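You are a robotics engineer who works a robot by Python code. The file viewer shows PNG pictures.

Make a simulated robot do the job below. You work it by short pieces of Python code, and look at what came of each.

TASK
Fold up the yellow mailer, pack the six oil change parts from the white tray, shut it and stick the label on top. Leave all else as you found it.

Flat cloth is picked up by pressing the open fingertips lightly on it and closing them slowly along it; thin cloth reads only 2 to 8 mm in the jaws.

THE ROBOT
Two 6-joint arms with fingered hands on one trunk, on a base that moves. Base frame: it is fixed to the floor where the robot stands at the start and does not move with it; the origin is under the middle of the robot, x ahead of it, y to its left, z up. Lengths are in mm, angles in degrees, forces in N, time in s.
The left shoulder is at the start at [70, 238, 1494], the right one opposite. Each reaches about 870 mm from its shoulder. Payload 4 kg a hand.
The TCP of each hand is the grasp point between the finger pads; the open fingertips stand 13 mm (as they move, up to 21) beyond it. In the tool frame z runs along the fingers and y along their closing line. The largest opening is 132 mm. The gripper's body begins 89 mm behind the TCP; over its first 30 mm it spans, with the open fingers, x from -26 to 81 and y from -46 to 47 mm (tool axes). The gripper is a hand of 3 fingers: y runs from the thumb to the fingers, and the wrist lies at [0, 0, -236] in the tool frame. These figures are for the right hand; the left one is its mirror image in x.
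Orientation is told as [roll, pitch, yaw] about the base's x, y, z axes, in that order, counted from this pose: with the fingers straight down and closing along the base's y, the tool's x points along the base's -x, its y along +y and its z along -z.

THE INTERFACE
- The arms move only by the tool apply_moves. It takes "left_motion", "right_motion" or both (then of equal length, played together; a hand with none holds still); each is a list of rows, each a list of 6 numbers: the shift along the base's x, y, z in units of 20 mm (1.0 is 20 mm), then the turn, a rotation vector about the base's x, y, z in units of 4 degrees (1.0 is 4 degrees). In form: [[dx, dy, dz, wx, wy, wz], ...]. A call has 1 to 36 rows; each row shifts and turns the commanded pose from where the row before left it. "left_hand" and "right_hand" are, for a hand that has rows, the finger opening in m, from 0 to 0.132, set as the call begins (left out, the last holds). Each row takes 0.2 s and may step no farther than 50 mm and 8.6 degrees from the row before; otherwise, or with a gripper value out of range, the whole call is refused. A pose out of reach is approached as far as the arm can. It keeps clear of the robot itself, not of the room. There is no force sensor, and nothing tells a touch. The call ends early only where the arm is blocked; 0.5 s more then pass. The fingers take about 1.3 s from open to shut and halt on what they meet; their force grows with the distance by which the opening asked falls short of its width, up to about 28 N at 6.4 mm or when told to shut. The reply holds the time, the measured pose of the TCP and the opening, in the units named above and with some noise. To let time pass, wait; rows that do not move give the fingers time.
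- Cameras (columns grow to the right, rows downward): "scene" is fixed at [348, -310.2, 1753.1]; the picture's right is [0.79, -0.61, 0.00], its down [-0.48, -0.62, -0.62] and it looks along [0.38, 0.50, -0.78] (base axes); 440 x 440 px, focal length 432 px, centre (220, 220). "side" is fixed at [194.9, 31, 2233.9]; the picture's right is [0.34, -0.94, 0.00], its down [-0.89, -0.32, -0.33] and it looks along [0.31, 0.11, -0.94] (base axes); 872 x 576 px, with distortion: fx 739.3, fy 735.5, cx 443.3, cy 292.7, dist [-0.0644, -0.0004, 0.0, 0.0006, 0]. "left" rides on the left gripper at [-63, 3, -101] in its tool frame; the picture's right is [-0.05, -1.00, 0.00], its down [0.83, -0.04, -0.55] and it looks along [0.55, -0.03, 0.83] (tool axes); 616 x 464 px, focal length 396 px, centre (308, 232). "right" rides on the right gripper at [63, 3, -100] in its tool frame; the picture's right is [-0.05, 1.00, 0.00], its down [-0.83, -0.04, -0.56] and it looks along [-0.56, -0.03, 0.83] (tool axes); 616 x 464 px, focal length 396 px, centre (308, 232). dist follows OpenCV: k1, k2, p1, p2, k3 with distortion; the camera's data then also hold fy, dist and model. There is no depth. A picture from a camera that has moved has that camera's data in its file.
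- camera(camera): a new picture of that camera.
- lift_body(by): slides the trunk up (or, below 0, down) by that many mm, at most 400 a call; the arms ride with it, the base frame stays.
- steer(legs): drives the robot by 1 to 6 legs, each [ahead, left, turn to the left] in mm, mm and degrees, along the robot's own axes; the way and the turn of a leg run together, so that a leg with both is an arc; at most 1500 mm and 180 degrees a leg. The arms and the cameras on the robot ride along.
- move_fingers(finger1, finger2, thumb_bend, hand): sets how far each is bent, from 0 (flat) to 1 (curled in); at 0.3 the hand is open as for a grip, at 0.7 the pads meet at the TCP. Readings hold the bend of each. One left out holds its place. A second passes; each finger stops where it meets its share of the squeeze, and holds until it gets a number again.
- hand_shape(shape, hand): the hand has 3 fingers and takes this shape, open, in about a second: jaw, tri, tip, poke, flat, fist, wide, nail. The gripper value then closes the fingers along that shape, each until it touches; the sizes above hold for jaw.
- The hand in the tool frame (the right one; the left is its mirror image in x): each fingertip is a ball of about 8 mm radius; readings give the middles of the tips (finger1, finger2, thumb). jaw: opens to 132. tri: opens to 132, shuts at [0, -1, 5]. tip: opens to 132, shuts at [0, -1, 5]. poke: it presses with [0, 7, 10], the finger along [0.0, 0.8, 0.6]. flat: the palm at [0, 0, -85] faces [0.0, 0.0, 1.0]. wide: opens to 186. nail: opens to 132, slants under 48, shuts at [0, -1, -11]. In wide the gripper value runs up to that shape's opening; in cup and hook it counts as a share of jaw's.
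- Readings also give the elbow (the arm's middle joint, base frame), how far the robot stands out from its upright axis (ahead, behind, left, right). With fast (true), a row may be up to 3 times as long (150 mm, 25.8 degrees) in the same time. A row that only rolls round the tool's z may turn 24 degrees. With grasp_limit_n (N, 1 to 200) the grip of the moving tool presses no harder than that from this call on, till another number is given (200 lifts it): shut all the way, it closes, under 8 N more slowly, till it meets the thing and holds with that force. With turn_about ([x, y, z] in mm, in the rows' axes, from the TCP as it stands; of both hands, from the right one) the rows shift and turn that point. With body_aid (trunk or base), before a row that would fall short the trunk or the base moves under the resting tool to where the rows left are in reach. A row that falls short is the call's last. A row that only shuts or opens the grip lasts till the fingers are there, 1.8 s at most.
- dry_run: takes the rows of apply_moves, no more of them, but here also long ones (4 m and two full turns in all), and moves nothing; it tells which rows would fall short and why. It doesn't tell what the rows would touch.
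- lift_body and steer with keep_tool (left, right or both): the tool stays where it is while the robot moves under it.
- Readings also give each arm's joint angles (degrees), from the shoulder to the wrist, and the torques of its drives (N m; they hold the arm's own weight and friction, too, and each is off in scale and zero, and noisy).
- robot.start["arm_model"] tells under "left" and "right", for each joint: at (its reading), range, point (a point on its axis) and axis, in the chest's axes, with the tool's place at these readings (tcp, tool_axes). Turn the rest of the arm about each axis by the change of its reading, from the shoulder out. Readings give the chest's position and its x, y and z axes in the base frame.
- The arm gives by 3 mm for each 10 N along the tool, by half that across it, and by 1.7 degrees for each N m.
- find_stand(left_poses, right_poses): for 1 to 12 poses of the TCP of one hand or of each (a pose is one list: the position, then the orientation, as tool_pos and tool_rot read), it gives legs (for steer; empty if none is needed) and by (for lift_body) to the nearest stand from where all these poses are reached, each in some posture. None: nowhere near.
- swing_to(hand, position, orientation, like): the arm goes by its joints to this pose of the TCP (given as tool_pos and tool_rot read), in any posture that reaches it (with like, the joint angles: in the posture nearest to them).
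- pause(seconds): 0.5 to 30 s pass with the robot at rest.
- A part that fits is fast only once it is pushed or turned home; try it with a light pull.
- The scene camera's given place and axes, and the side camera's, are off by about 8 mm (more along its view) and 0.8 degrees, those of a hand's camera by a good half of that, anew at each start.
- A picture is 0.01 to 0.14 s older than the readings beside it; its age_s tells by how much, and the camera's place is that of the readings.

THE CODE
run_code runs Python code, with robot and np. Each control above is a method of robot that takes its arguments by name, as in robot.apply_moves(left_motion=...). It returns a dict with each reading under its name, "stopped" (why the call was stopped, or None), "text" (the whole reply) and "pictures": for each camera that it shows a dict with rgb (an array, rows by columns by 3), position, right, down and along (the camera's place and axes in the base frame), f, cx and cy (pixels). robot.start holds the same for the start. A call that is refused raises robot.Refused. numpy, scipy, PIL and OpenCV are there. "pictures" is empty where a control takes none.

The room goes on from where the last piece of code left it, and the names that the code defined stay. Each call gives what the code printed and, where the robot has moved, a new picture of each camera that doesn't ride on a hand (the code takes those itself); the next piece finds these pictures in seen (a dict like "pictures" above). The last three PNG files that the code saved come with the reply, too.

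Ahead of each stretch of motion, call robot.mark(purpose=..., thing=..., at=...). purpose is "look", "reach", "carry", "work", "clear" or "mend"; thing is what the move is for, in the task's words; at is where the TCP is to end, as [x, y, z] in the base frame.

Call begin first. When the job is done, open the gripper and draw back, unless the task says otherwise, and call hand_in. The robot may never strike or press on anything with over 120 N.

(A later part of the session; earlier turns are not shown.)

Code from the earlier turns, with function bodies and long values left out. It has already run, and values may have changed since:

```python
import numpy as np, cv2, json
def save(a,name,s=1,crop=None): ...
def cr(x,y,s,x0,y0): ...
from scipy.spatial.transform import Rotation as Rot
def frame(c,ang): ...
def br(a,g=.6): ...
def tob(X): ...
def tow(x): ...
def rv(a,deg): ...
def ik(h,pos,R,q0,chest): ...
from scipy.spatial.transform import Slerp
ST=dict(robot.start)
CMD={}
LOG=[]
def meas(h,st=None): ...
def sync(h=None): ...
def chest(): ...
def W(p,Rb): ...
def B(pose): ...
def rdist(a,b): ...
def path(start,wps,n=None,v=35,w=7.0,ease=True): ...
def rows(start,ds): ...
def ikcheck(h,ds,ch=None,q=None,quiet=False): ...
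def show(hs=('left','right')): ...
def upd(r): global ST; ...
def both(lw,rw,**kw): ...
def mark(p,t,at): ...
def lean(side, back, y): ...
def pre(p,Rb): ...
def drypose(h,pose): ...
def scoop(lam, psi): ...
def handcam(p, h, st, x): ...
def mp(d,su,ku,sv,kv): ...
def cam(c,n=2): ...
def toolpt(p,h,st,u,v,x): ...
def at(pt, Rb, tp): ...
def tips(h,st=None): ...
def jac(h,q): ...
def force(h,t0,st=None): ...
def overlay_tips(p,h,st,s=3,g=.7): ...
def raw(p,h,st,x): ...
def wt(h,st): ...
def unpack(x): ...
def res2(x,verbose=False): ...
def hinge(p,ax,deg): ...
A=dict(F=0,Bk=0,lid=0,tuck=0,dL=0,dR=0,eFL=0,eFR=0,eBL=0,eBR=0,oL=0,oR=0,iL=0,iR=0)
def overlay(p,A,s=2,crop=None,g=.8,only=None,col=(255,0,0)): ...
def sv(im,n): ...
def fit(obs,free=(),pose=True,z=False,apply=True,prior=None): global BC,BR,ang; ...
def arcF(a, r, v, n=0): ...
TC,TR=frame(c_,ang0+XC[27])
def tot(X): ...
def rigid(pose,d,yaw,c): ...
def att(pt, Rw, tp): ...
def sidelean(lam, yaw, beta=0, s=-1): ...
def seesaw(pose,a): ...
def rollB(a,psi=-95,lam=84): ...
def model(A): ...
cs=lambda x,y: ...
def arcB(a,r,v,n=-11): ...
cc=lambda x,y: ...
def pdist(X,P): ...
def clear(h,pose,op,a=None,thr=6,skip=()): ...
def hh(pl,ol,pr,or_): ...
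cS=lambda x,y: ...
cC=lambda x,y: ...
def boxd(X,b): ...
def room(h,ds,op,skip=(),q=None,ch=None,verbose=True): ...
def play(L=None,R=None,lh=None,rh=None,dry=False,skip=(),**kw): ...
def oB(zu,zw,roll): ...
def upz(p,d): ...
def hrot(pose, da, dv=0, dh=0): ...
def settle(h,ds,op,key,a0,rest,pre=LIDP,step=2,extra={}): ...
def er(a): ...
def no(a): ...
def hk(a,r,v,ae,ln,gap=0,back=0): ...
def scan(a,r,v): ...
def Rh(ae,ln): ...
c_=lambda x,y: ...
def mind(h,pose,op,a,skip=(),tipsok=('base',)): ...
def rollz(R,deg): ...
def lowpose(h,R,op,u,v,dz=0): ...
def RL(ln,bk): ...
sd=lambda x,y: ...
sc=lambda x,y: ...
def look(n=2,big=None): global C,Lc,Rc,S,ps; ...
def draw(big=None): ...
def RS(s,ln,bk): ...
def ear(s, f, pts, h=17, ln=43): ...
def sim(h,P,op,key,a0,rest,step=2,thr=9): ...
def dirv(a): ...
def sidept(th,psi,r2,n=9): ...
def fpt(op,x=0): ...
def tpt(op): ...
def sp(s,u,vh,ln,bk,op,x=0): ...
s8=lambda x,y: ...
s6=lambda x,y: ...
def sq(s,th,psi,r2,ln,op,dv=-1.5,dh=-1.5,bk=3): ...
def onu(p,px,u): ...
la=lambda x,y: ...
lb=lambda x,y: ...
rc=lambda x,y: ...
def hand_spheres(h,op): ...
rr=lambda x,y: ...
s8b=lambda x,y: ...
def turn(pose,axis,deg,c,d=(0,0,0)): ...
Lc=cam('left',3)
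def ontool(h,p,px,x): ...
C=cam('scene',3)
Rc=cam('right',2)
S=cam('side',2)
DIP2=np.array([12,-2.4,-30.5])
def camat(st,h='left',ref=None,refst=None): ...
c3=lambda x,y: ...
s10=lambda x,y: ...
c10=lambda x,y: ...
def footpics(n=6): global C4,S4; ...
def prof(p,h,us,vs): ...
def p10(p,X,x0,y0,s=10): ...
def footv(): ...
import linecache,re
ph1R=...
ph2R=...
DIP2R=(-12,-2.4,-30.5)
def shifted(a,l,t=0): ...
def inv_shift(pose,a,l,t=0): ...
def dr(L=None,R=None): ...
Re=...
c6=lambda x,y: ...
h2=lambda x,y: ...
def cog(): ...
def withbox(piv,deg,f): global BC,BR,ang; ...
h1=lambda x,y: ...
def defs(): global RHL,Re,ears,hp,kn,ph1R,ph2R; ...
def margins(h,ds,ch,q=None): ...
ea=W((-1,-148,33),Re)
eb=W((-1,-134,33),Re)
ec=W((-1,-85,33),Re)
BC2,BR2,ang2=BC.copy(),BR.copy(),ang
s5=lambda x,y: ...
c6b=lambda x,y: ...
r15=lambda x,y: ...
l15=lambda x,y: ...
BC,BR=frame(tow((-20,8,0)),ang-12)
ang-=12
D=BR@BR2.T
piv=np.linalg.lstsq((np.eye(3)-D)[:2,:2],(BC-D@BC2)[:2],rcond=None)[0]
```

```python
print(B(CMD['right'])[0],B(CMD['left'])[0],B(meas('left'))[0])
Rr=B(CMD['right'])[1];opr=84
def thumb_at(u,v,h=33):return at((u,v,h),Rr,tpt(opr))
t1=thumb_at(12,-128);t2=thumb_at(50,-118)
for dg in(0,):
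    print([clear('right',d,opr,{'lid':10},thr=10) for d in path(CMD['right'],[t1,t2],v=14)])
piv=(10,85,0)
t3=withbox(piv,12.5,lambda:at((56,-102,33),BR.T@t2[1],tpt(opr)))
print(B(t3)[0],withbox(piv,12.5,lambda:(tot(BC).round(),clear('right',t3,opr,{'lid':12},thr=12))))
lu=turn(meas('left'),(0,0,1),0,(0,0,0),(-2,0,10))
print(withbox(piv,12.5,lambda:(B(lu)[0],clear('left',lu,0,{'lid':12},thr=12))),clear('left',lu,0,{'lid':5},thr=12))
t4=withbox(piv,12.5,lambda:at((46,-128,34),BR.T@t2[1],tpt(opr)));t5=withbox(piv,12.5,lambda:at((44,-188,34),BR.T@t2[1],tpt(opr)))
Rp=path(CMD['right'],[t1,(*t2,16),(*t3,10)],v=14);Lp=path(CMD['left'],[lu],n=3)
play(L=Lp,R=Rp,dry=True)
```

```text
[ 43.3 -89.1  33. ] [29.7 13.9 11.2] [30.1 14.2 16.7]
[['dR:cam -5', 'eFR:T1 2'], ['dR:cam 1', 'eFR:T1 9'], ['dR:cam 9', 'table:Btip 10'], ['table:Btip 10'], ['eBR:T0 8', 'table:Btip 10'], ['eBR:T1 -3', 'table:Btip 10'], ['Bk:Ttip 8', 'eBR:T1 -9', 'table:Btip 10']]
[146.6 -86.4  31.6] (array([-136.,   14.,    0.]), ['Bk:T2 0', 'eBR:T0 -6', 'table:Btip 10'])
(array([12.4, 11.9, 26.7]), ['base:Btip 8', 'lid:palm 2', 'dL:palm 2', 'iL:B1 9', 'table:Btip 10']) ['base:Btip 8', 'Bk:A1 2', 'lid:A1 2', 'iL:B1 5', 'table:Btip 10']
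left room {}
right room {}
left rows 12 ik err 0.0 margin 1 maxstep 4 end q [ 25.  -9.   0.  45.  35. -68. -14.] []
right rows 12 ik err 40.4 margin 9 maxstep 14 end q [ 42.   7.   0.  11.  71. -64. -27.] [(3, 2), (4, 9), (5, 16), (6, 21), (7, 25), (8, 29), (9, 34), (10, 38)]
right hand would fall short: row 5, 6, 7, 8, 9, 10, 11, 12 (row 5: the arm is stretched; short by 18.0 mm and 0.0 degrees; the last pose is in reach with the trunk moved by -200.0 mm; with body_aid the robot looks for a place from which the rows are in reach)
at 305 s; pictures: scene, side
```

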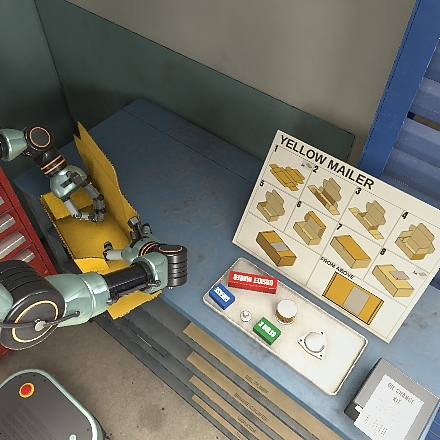

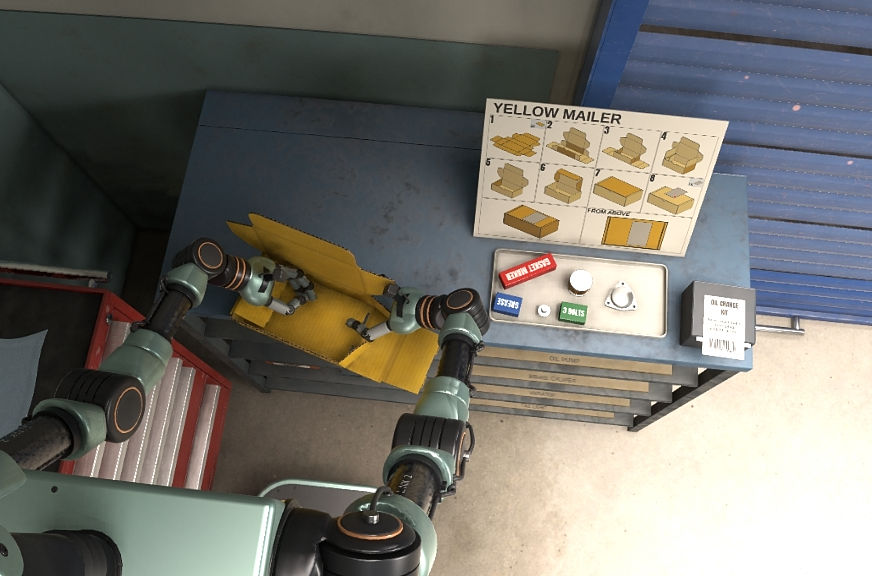

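```python
def sets():
    defs();o={}
    o['hold']=('left',[lowpose('left',lean(36,9,(1,0,0)),0,6,13)[0]])
    o['knL']=('left',[at((8,108,80),RS(1,17,14),DIP2),at((8,106,65),RS(1,16,14),DIP2)])
    o['V']=('right',[W((-1,-110,37),rollz(lean(-63,4,(1,0,0)),7))])
    o['ears']=('right',ear(-1,1,[(86,168,2),(22,69,5)],h=14,ln=44)+ear(-1,-1,[(21,69,-4)],h=14,ln=45))
    o['ph']=('right',ph1R[:1]+ph2R[-1:])
    o['knR']=('right',[at((8,-107,65),RS(-1,17,14),DIP2R)])
    o['push']=('right',[at((56,-102,33),rollz(lean(-58,14,(1,0,0)),6),tpt(opr))])
    return o
SS=withbox(piv,12.5,sets)
def mg(h,ds,ch):
    q=np.array(ST[h+'_joint angles']);o=[]
    for d in ds:
        q,e,m=ik(h,d[0],d[1],q,ch)
        o.append(min(q[1]+9.3,(q[3]-14)/3,m+3) if e<1 else -e/6)
    return min(o)
res=[]
for a in(0,30,60,90):
  for t in(-10,0,10,20):
    for l in range(-170,80,15):
        ch=shifted(a,l,t)
        m1=mg(*SS['hold'],ch)
        if m1<-1 or m1>5:continue
        o={k:round(mg(h,ds,ch),1) for k,(h,ds) in SS.items()};res.append((min(v for k,v in o.items() if k!='knR'),a,l,t,o))
res.sort(key=lambda x:-x[0])
for x in res[:14]:print(x[1:4],{k:float(v) for k,v in x[4].items()})
```

```text
(30, -110, 10) {'hold': 0.9, 'knL': 1.9, 'V': 15.2, 'ears': 6.8, 'ph': -0.6, 'knR': -4.9, 'push': 7.0}
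(30, -95, 10) {'hold': -0.7, 'knL': 0.0, 'V': 15.2, 'ears': 8.6, 'ph': 1.4, 'knR': -3.4, 'push': 7.0}
(0, -110, 10) {'hold': 1.1, 'knL': 1.9, 'V': 12.3, 'ears': 5.6, 'ph': 0.8, 'knR': -3.8, 'push': -0.8}
(0, -95, 10) {'hold': -0.4, 'knL': 0.2, 'V': 12.3, 'ears': 5.4, 'ph': 3.0, 'knR': -2.3, 'push': -0.8}
(0, -125, 10) {'hold': 2.6, 'knL': 3.7, 'V': 12.3, 'ears': 5.7, 'ph': -0.9, 'knR': -5.3, 'push': -0.8}
(60, -95, 10) {'hold': -0.9, 'knL': 0.0, 'V': 17.5, 'ears': 7.9, 'ph': -0.2, 'knR': -4.5, 'push': 11.5}
(60, -35, 0) {'hold': 0.6, 'knL': 1.2, 'V': 13.9, 'ears': 6.3, 'ph': -1.2, 'knR': -5.0, 'push': 3.7}
(60, -110, 10) {'hold': 0.8, 'knL': 1.9, 'V': 15.7, 'ears': 5.9, 'ph': -1.8, 'knR': -6.0, 'push': 11.5}
(90, -35, 0) {'hold': 0.0, 'knL': 0.5, 'V': 16.0, 'ears': 6.1, 'ph': -1.8, 'knR': -5.5, 'push': 9.7}
(30, -125, 10) {'hold': 2.5, 'knL': 3.8, 'V': 14.2, 'ears': 5.0, 'ph': -2.1, 'knR': -6.4, 'push': 7.0}
(90, -170, 20) {'hold': -0.9, 'knL': 0.3, 'V': 16.0, 'ears': 5.4, 'ph': -2.3, 'knR': -6.9, 'push': 17.6}
(0, -140, 10) {'hold': 4.0, 'knL': 5.4, 'V': 12.1, 'ears': 4.3, 'ph': -2.4, 'knR': -6.8, 'push': -0.9}
(90, 25, -10) {'hold': 0.7, 'knL': 0.7, 'V': 11.4, 'ears': 2.3, 'ph': -2.5, 'knR': -5.7, 'push': -1.1}
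(60, -50, 0) {'hold': 2.5, 'knL': 3.6, 'V': 14.0, 'ears': 4.5, 'ph': -2.8, 'knR': -6.6, 'push': 4.2}
at 305 s; pictures: none, as the robot has not moved
```

```python
Rr2=rollz(lean(-59,6,(1,0,0)),6)
t1=at((10,-128,33),Rr,tpt(opr))
mark('mend','yellow mailer: ease off the jammed box',t1[0])
Lp,Rp=both([lu],[t1],v=12)
play(L=Lp,R=Rp,rh=84)
r=upd(robot.steer(legs=[[60,-50,0]],keep_tool='both'));show();sync()
A.update(lid=10,eFR=55);look(3)
```

```text
left box pos [26.1 13.  25.1] meas-cmd [-2.1 -1.2 -1.6] rot dev [-0.3  0.3 -0.2] w 0.0 jaw q [9.5, -4.4, 0.0, 68.3, 37.4, -76.7, -11.8] tq [8.75, -1.07, -0.13, 5.94, 0.42, -0.09, 0.0]
right box pos [  61.2 -129.3   31. ] meas-cmd [ 0.  -2.5 -0.5] rot dev [ 0.1 -0.1  0. ] w 82.5 wide q [9.3, 6.9, 0.0, 57.2, 70.9, -74.9, -13.9] tq [9.0, 1.87, -0.34, 4.65, 0.54, -0.16, -0.03]
at 316 s; pictures: scene, side, a.png, b.png, c.png
```

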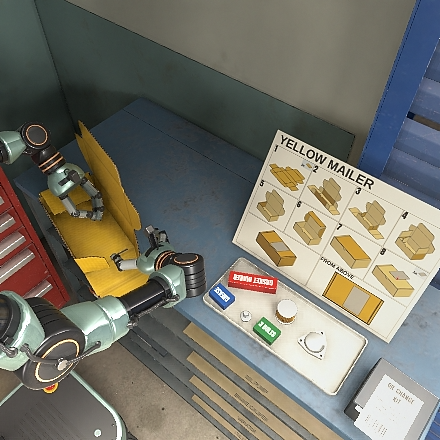

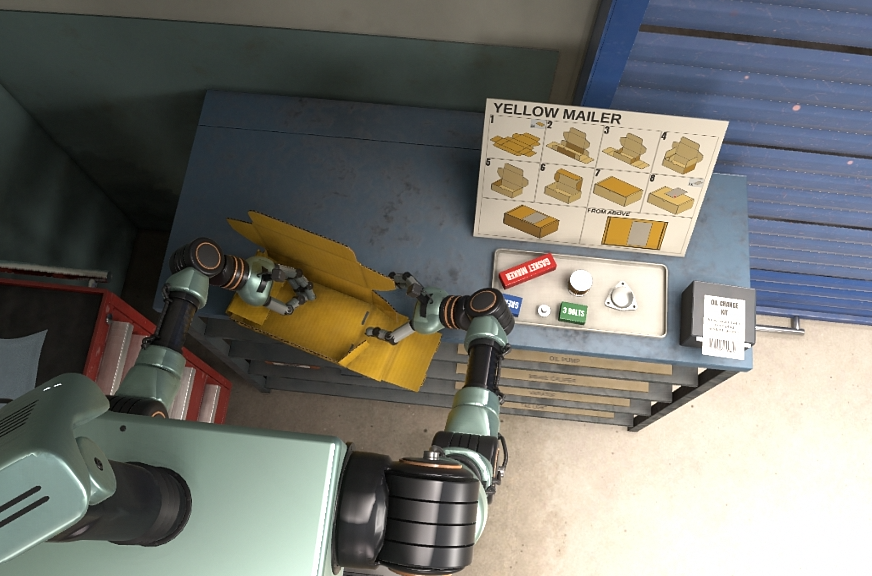

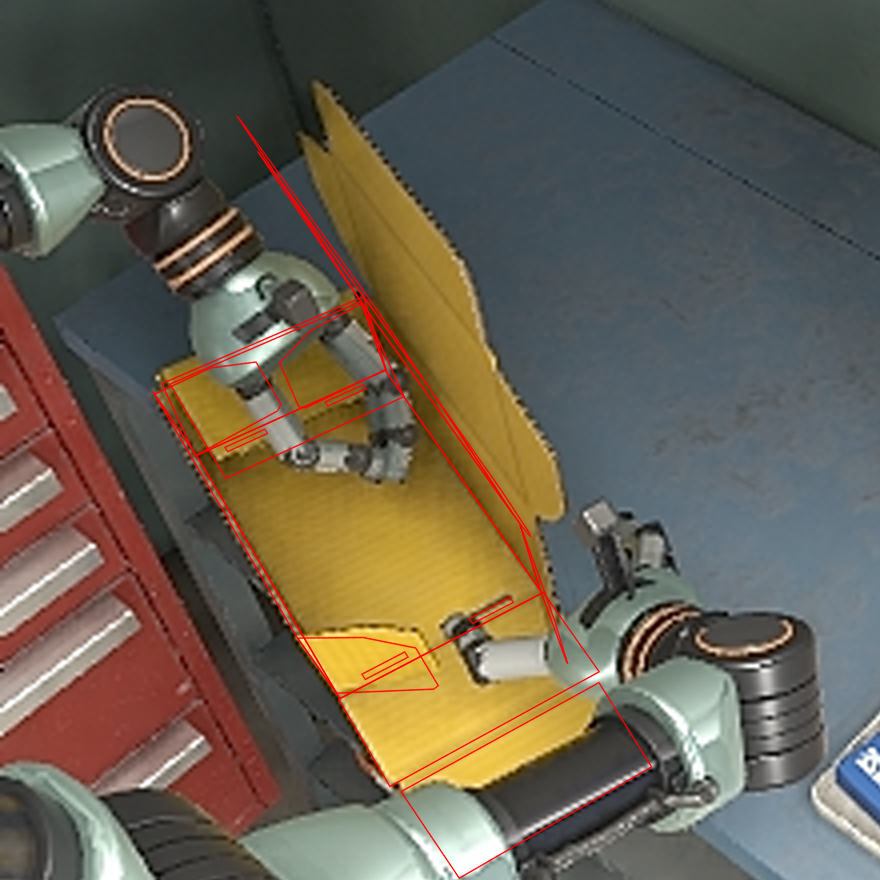

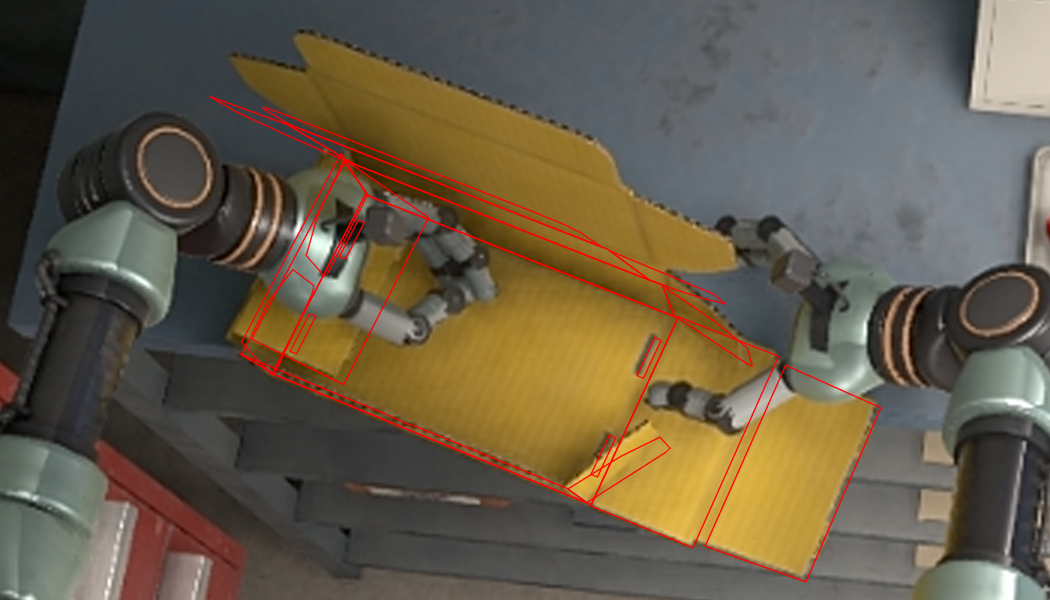

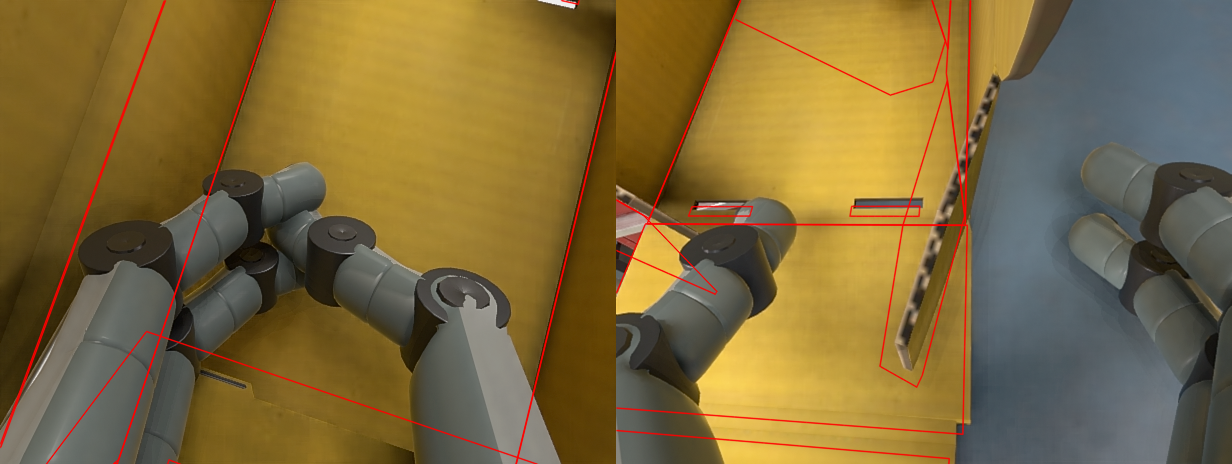

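```python
BC=tow((1,3,0));A.update(lid=0,Bk=87,eFR=70,eBR=11,oL=83,iL=128,F=84)
piv=(10,85,0);DG=12.5
Rr3=rollz(lean(-59,4,(1,0,0)),6)   # relative to the present box frame
t2=at((48,-122,33),Rr3,tpt(opr))
t3=withbox(piv,DG,lambda:at((57.5,-103,33),BR.T@t2[1],tpt(opr)))
t4=withbox(piv,DG,lambda:at((44,-126,34),BR.T@t2[1],tpt(opr)));t5=withbox(piv,DG,lambda:at((36,-186,36),BR.T@t2[1],tpt(opr)))
Rp=path(CMD['right'],[(*t2,16),(*t3,10)],v=14)
print([clear('right',d,opr,thr=8) for d in path(CMD['right'],[t2],v=10)],withbox(piv,DG,lambda:[clear('right',d,opr,thr=8) for d in [t3,t4,t5]]))
if play(R=Rp,dry=True):
    mark('mend','yellow mailer: push it back square onto the table',t3[0]);play(R=Rp)
    Rz=rv((0,0,1),DG);c=tow(piv);BC,BR=frame(Rz@(BC-c)+c,ang+DG);ang+=DG
    look(3)
```

```text
[['dR:cam 7'], [], [], [], ['eBR:T2 5']] [['Bk:Ttip 2', 'eBR:T2 3'], [], []]
right room {}
right rows 10 ik err 0.0 margin 13 maxstep 4 end q [ 25.   4.   0.  35.  72. -63. -15.] []
every row is in reach
at 329 s; pictures: scene, side, a.png, b.png, c.png
```

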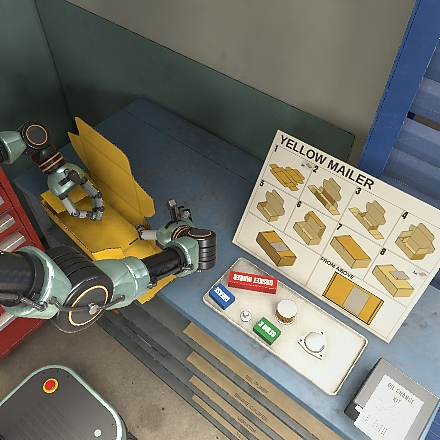

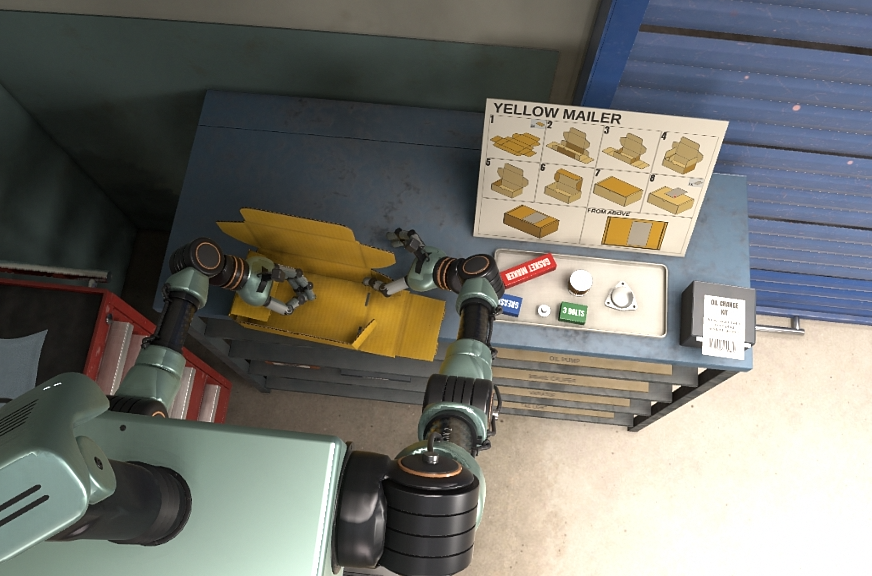

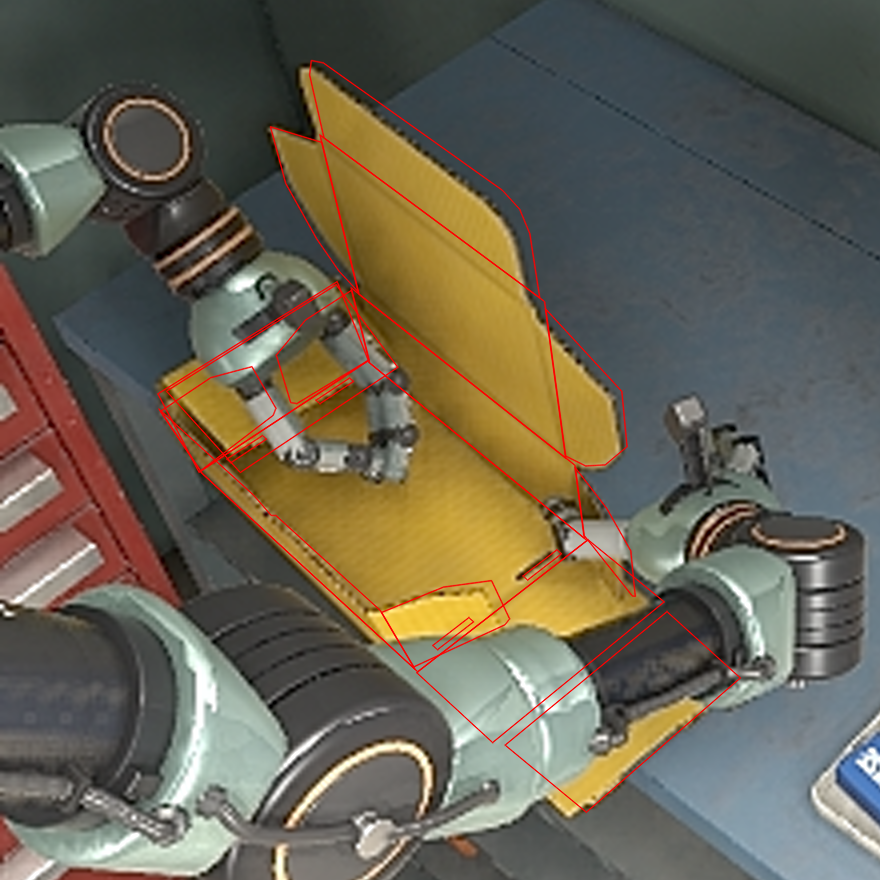

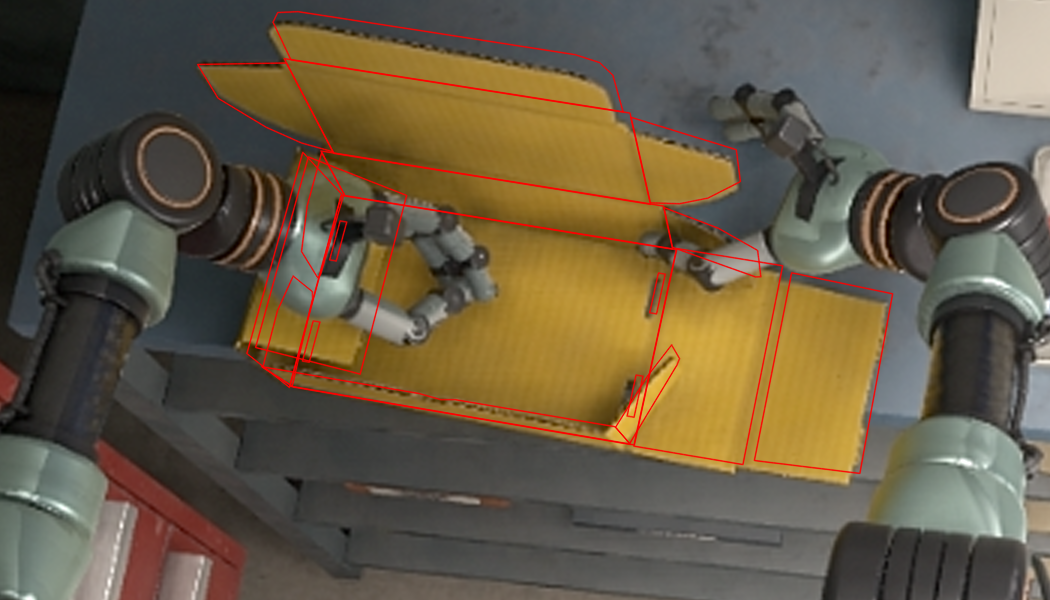

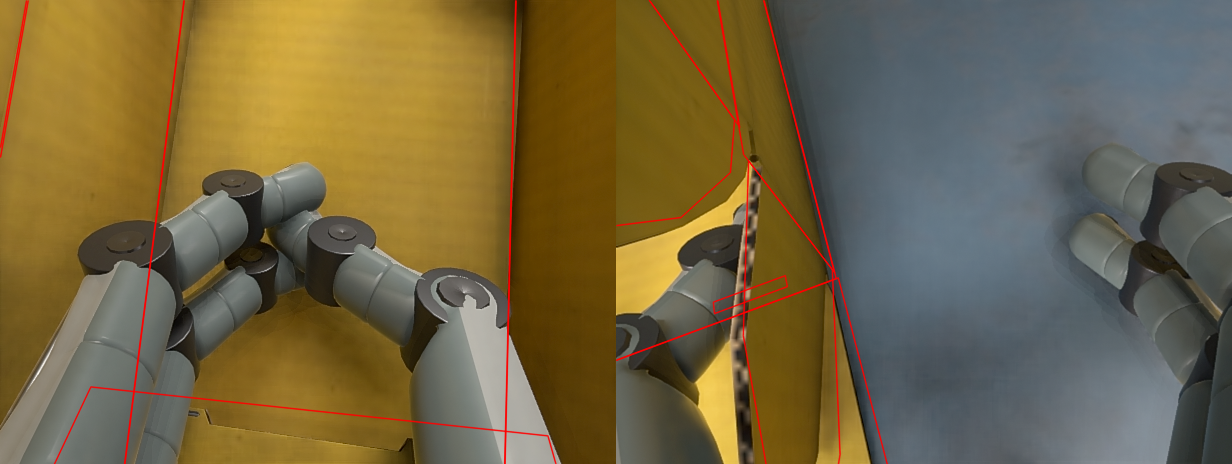

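```python
fit([(S,'F',(-136.2,-110.3),sd(607,429)),(S,'oR',(-67.5,-182.9),sd(735,472)),(S,'iR',(-60.6,-256.3),sd(848,483)),(S,'iR',(60.6,-256.3),sd(885,303)),(S,'base',(35.1,-106.7),sd(653,297)),(S,'dL',(237.6,162),sd(198,66)),(S,'dR',(237.6,-162),sd(736,156)),(S,'oL',(-67.5,182.9),sd(236,346)),(S,'eFR',(-117.7,-172.4),sd(674,353)),(S,'iL',(-60.6,256.3),sd(352,366)),
(C,'base',(35.1,-106.7),sc(537,567)),(C,'oL',(-67.5,182.9),sc(158,385)),(C,'iR',(-60.6,-256.3),sc(568,816)),(C,'dL',(237.6,162),sc(270,128)),(Rc,'Bk',(136.2,-110.3),(755-616,160)),(Rc,'base',(66.7,-112.8,-1),(831-616,290))],free=('F','Bk','lid','eFR','oL','iL'))
print('table',tot(BC),'yaw vs table',ang-np.degrees(np.arctan2(TR[1,0],TR[0,0])),'cog',tot(tow(cog())))
print(B(CMD['left'])[0],tips('left'))
for ln,v0 in((36,13),(35,8),(34,5),(36,0),(38,0)):
    hp=lowpose('left',lean(ln,9,(1,0,0)),0,10,v0)[0];print(ln,v0,B(hp)[0].round(),clear('left',upz(hp,-3),0,{'iL':150},thr=20),margins('left',[hp],chest()))
draw()
```

```text
F (-136.2, -110.3) [0.9 0.2]; oR (-67.5, -182.9) [ 0.8 -0.3]; iR (-60.6, -256.3) [2.  0.2]; iR (60.6, -256.3) [2.6 0.5]; base (35.1, -106.7) [1.5 0. ]; dL (237.6, 162) [ 1.  -0.5]; dR (237.6, -162) [-0.   3.2]; oL (-67.5, 182.9) [ 0.3 -0.5]; eFR (-117.7, -172.4) [ 0.1 -0.1]; iL (-60.6, 256.3) [-0.1 -0.1]; base (35.1, -106.7) [0.6 0.2]; oL (-67.5, 182.9) [-0.1 -0.2]; iR (-60.6, -256.3) [1.4 0.5]; dL (237.6, 162) [0.6 0.1]; Bk (136.2, -110.3) [-0.  -0.1]; base (66.7, -112.8, -1) [-0.8 -3.3]; 
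shift [ 0.6  0.1 -1.8 -0. ] {'F': 84.1, 'Bk': 83.0, 'lid': 9.8, 'eFR': 66.5, 'oL': 78.5, 'iL': 126.3}
table [-133.6   16.7    0. ] yaw vs table -5.520855993343854 cog [-112.5    5.1   63.1]
[ 7.6  8.6 25.1] [[ 7.7 -2.5 30.9]
 [ 1.1 18.7 17.6]
 [ 8.   8.9 25.3]]
36 13 [ 8.  6. 19.] ['base:Btip -3', 'table:Btip -1'] [np.float64(3.1)]
35 8 [ 8.  1. 19.] ['base:Btip -3', 'table:Btip -1'] [np.float64(2.0)]
34 5 [ 8. -2. 18.] ['base:Btip -3', 'table:Btip -1'] [np.float64(1.2)]
36 0 [ 8. -7. 19.] ['base:Btip -3', 'table:Btip -1'] [np.float64(1.5)]
38 0 [ 8. -7. 19.] ['base:Btip -3', 'table:Btip -1'] [np.float64(2.5)]
at 329 s; pictures: a.png, b.png, c.png
```

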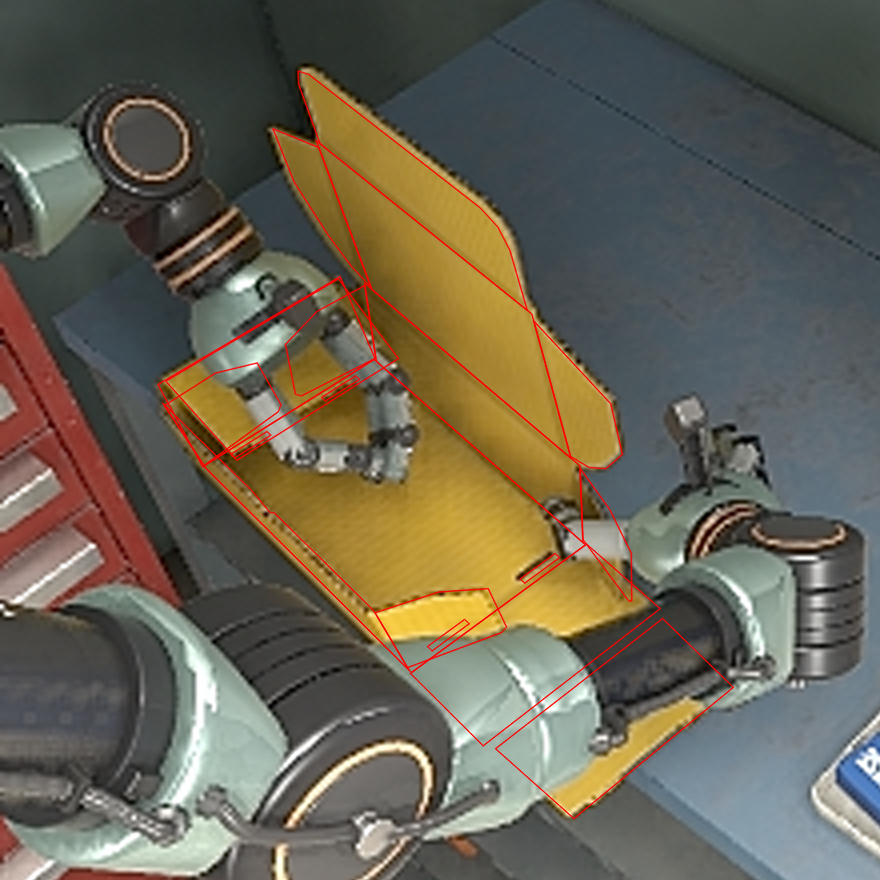

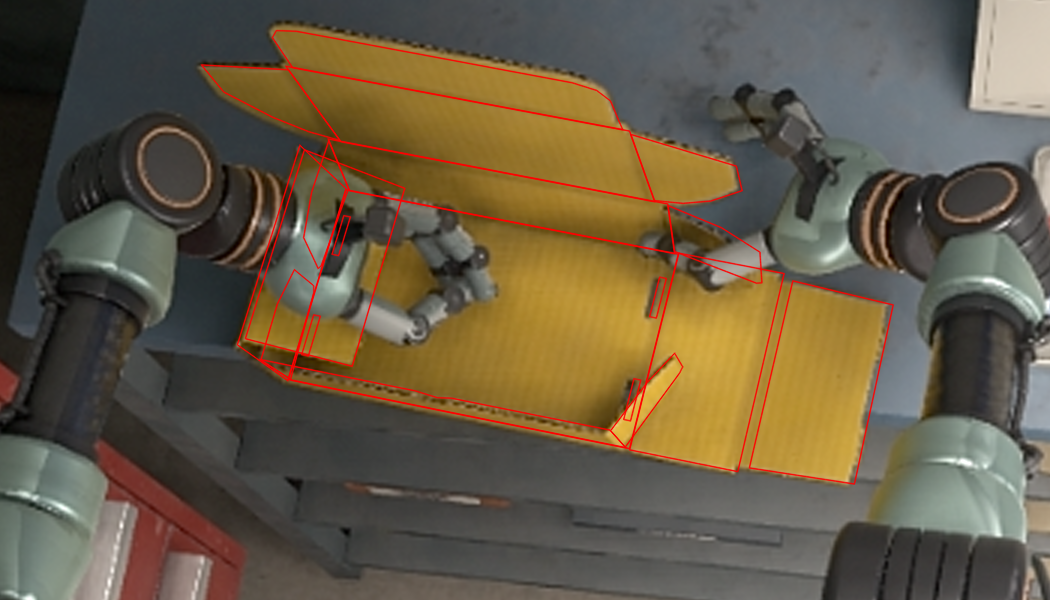

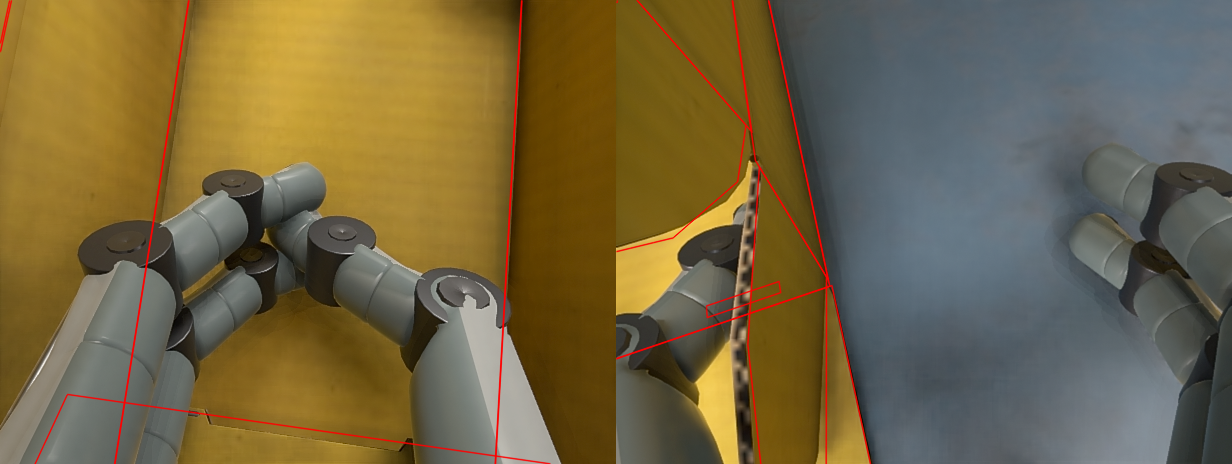

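```python
A['iL']=126
hp=lowpose('left',lean(36,9,(1,0,0)),0,10,6)[0]
tl0=np.array(ST['left_joint torques'])
t4=at((44,-126,34),BR.T@t2[1],tpt(opr));t5=at((36,-192,38),BR.T@t2[1],tpt(opr))
Lp=path(CMD['left'],[upz(hp,4),(*upz(hp,-14),7)],v=10);Rp=path(CMD['right'],[t4,t5],v=18)
print([clear('right',d,opr,thr=6) for d in Rp])
mark('work','yellow mailer: hold its floor down',Lp[-1][0])
play(L=Lp,R=Rp);show(('left',));print(tips('left'),force('left',tl0))
st=ear(-1,1,[(90,166,0)],h=16)[0]
mid=W((70,-212,44),Slerp([0,1],Rot.from_matrix([B(t5)[1],B(st)[1]]))(.5).as_matrix())
Rq=path(t5,[mid,st],v=25,w=8.3)
print([(clear('right',d,max(0,84-22*i),thr=7)) for i,d in enumerate(Rq)]);play(R=Rq,dry=True)
EB=ear(-1,1,[(66,156,-2),(43,142,-1),(27,122,2),(22,102,4)],h=15)+[ear(-1,1,[(22,69,5)],h=13,ln=45)[0]+(10,)]
P4=path(st,EB,v=15);sim('right',P4,0,'eBR',11,11);ikcheck('right',Rq+P4)
look(2)
```

```text
[['Bk:Ttip 6'], [], [], [], [], [], []]
left box pos [11.8 -4.5 13.7] meas-cmd [ 3.4 -3.4  9. ] rot dev [-0.1 -0.2 -0.1] w 0.0 jaw q [9.9, -7.4, 0.0, 67.1, 30.4, -74.0, -10.5] tq [1.22, 1.61, -0.21, -0.41, -1.99, -0.03, -0.12]
[[ 12.  -16.1  18.7]
 [  4.4   6.7   8.3]
 [ 13.8  -4.4  14.1]] [-0.8  1.3 20.2]
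[[], [], [], [], [], [], [], [], [], [], ['eBR:Atip 5'], ['eBR:A2 6'], ['eBR:A1 5'], ['eBR:A1 4']]
right room {'tray': (33, 'palm', 0)}
right rows 14 ik err 0.0 margin 15 maxstep 8 end q [  27.    6.    0.   40.   51.  -73. -105.] []
every row is in reach

0 [  83. -167.   18.] (15, ['eBR:A1 -1']) []
1 [  69. -161.   18.] (29, ['eBR:A1 -1']) []
2 [  56. -154.   18.] (45, ['eBR:A1 -1']) []
3 [  44. -146.   18.] (61, ['eBR:Atip -1']) []
4 [  34. -135.   18.] (79, ['eBR:Atip -0']) []
5 [  26. -123.   18.] (95, ['eBR:Btip -0']) []
6 [  22. -108.   18.] (119, ['eBR:Btip -0']) []
7 [ 22. -98.  17.] (133, ['eBR:Btip -0']) ['oR:T2 9']
8 [ 22. -88.  16.] (143, ['eBR:Btip -0']) []
9 [ 22. -78.  16.] (149, ['eBR:Btip -1']) []
10 [ 22. -73.  15.] (153, ['eBR:Btip -0']) ['eFR:cam 9']
right rows 25 ik err 0.0 margin 4 maxstep 8 end q [  10.   -5.    0.   63.   42.  -69. -100.] []
at 333 s; pictures: scene, side, a.png, b.png, c.png
```

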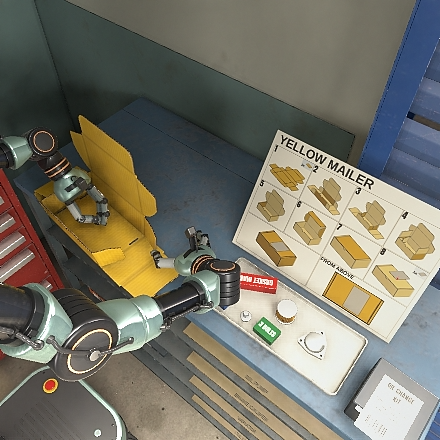

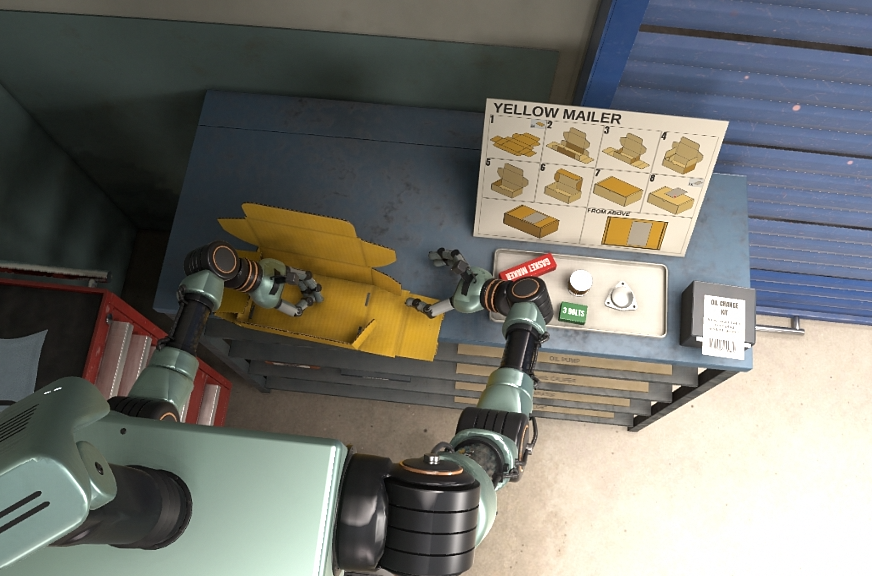

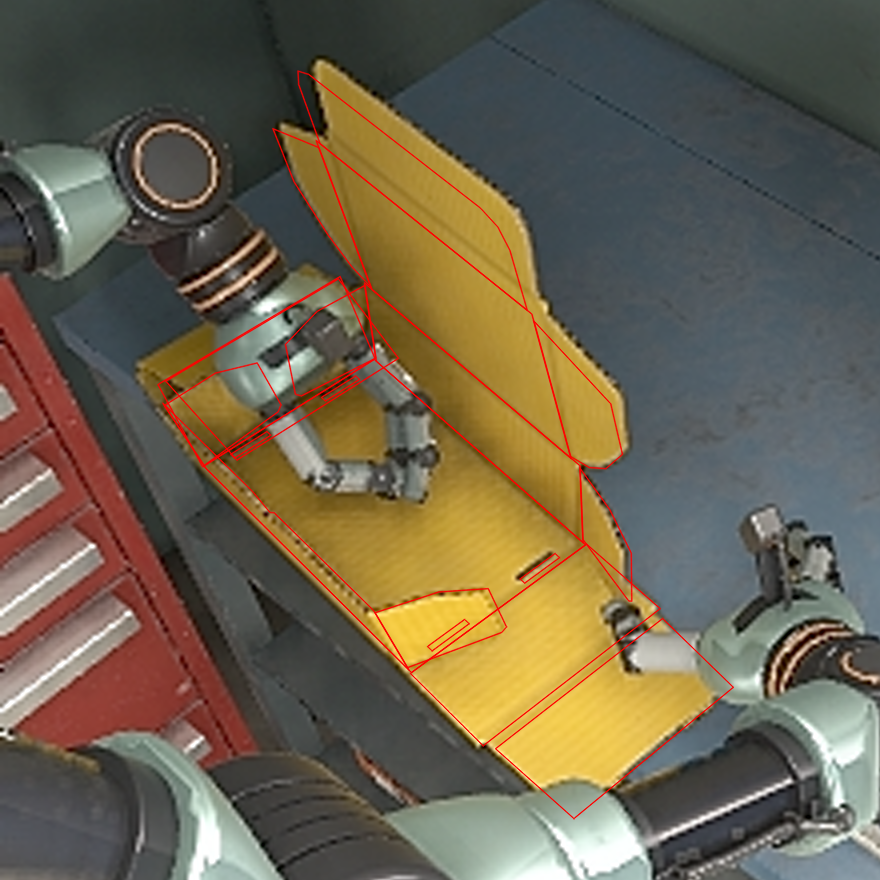

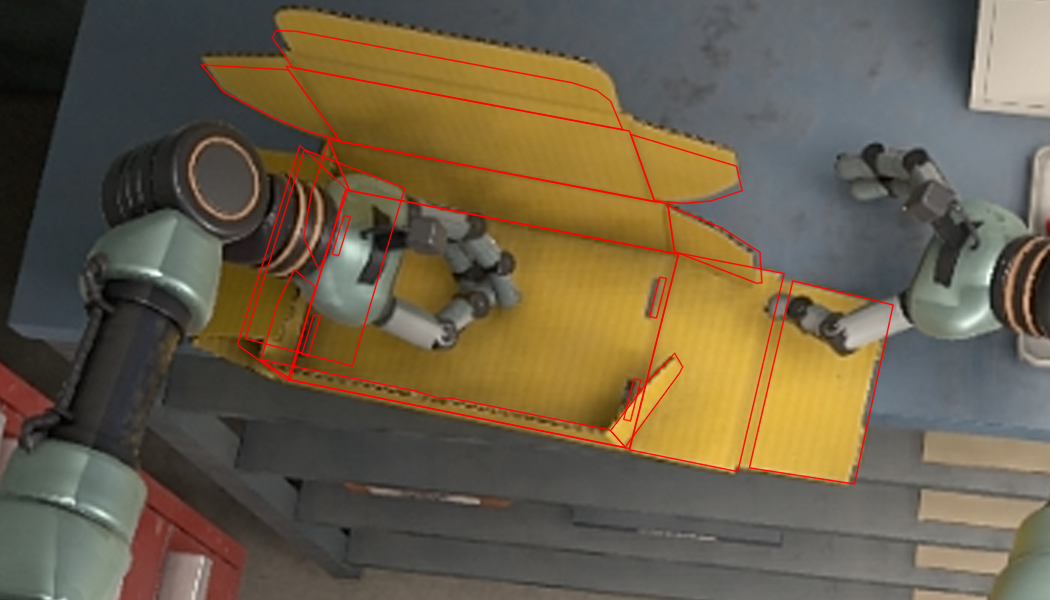

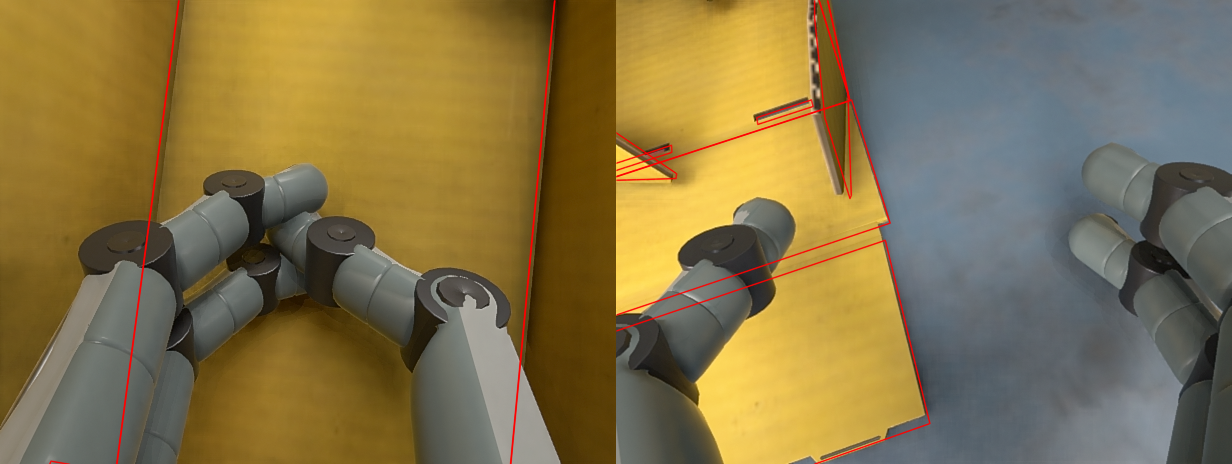

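```python
BC=tow((0,2,0));A.update(oL=55,iL=120,lid=5,eBR=13)
st=ear(-1,1,[(92,164,0)],h=16)[0]
mid=W((72,-214,44),Slerp([0,1],Rot.from_matrix([B(t5)[1],B(st)[1]]))(.5).as_matrix())
Rq=path(CMD['right'],[mid,st],v=25,w=8.3)
mark('reach','yellow mailer: right back ear',st[0])
play(L=path(CMD['left'],[upz(CMD['left'],-5)],n=3),R=Rq,rh=0)
show();print(tips('left'),force('left',tl0),tips('right'))
look(3);save(br(S['rgb'],.7),'a.png',8,(195,235,315,345))
```

```text
left box pos [11.8 -6.6 13.5] meas-cmd [ 3.4 -3.5 13.8] rot dev [-0.1 -0.6 -0. ] w 0.0 jaw q [10.3, -7.3, 0.0, 66.0, 30.7, -73.2, -11.0] tq [-2.52, 3.67, -0.13, -3.08, -2.88, -0.68, -0.13]
right box pos [  91.8 -170.8   29.6] meas-cmd [-0.2 -3.1 11.1] rot dev [-0.3 -0.3 -0. ] w 24.0 wide q [25.5, 5.8, 0.0, 44.3, 50.3, -74.3, -102.9] tq [6.29, -0.35, -0.06, 0.42, -1.37, 1.85, -0.2]
[[ 12.  -18.2  18.5]
 [  4.8   4.5   8.8]
 [ 13.8  -6.5  14. ]] [ 2.3  0.1 25. ] [[  79.4 -161.3   31.2]
 [ 103.8 -163.4   28.6]
 [  92.1 -191.9    7. ]]
at 337 s; pictures: scene, side, b.png, c.png, a.png
```

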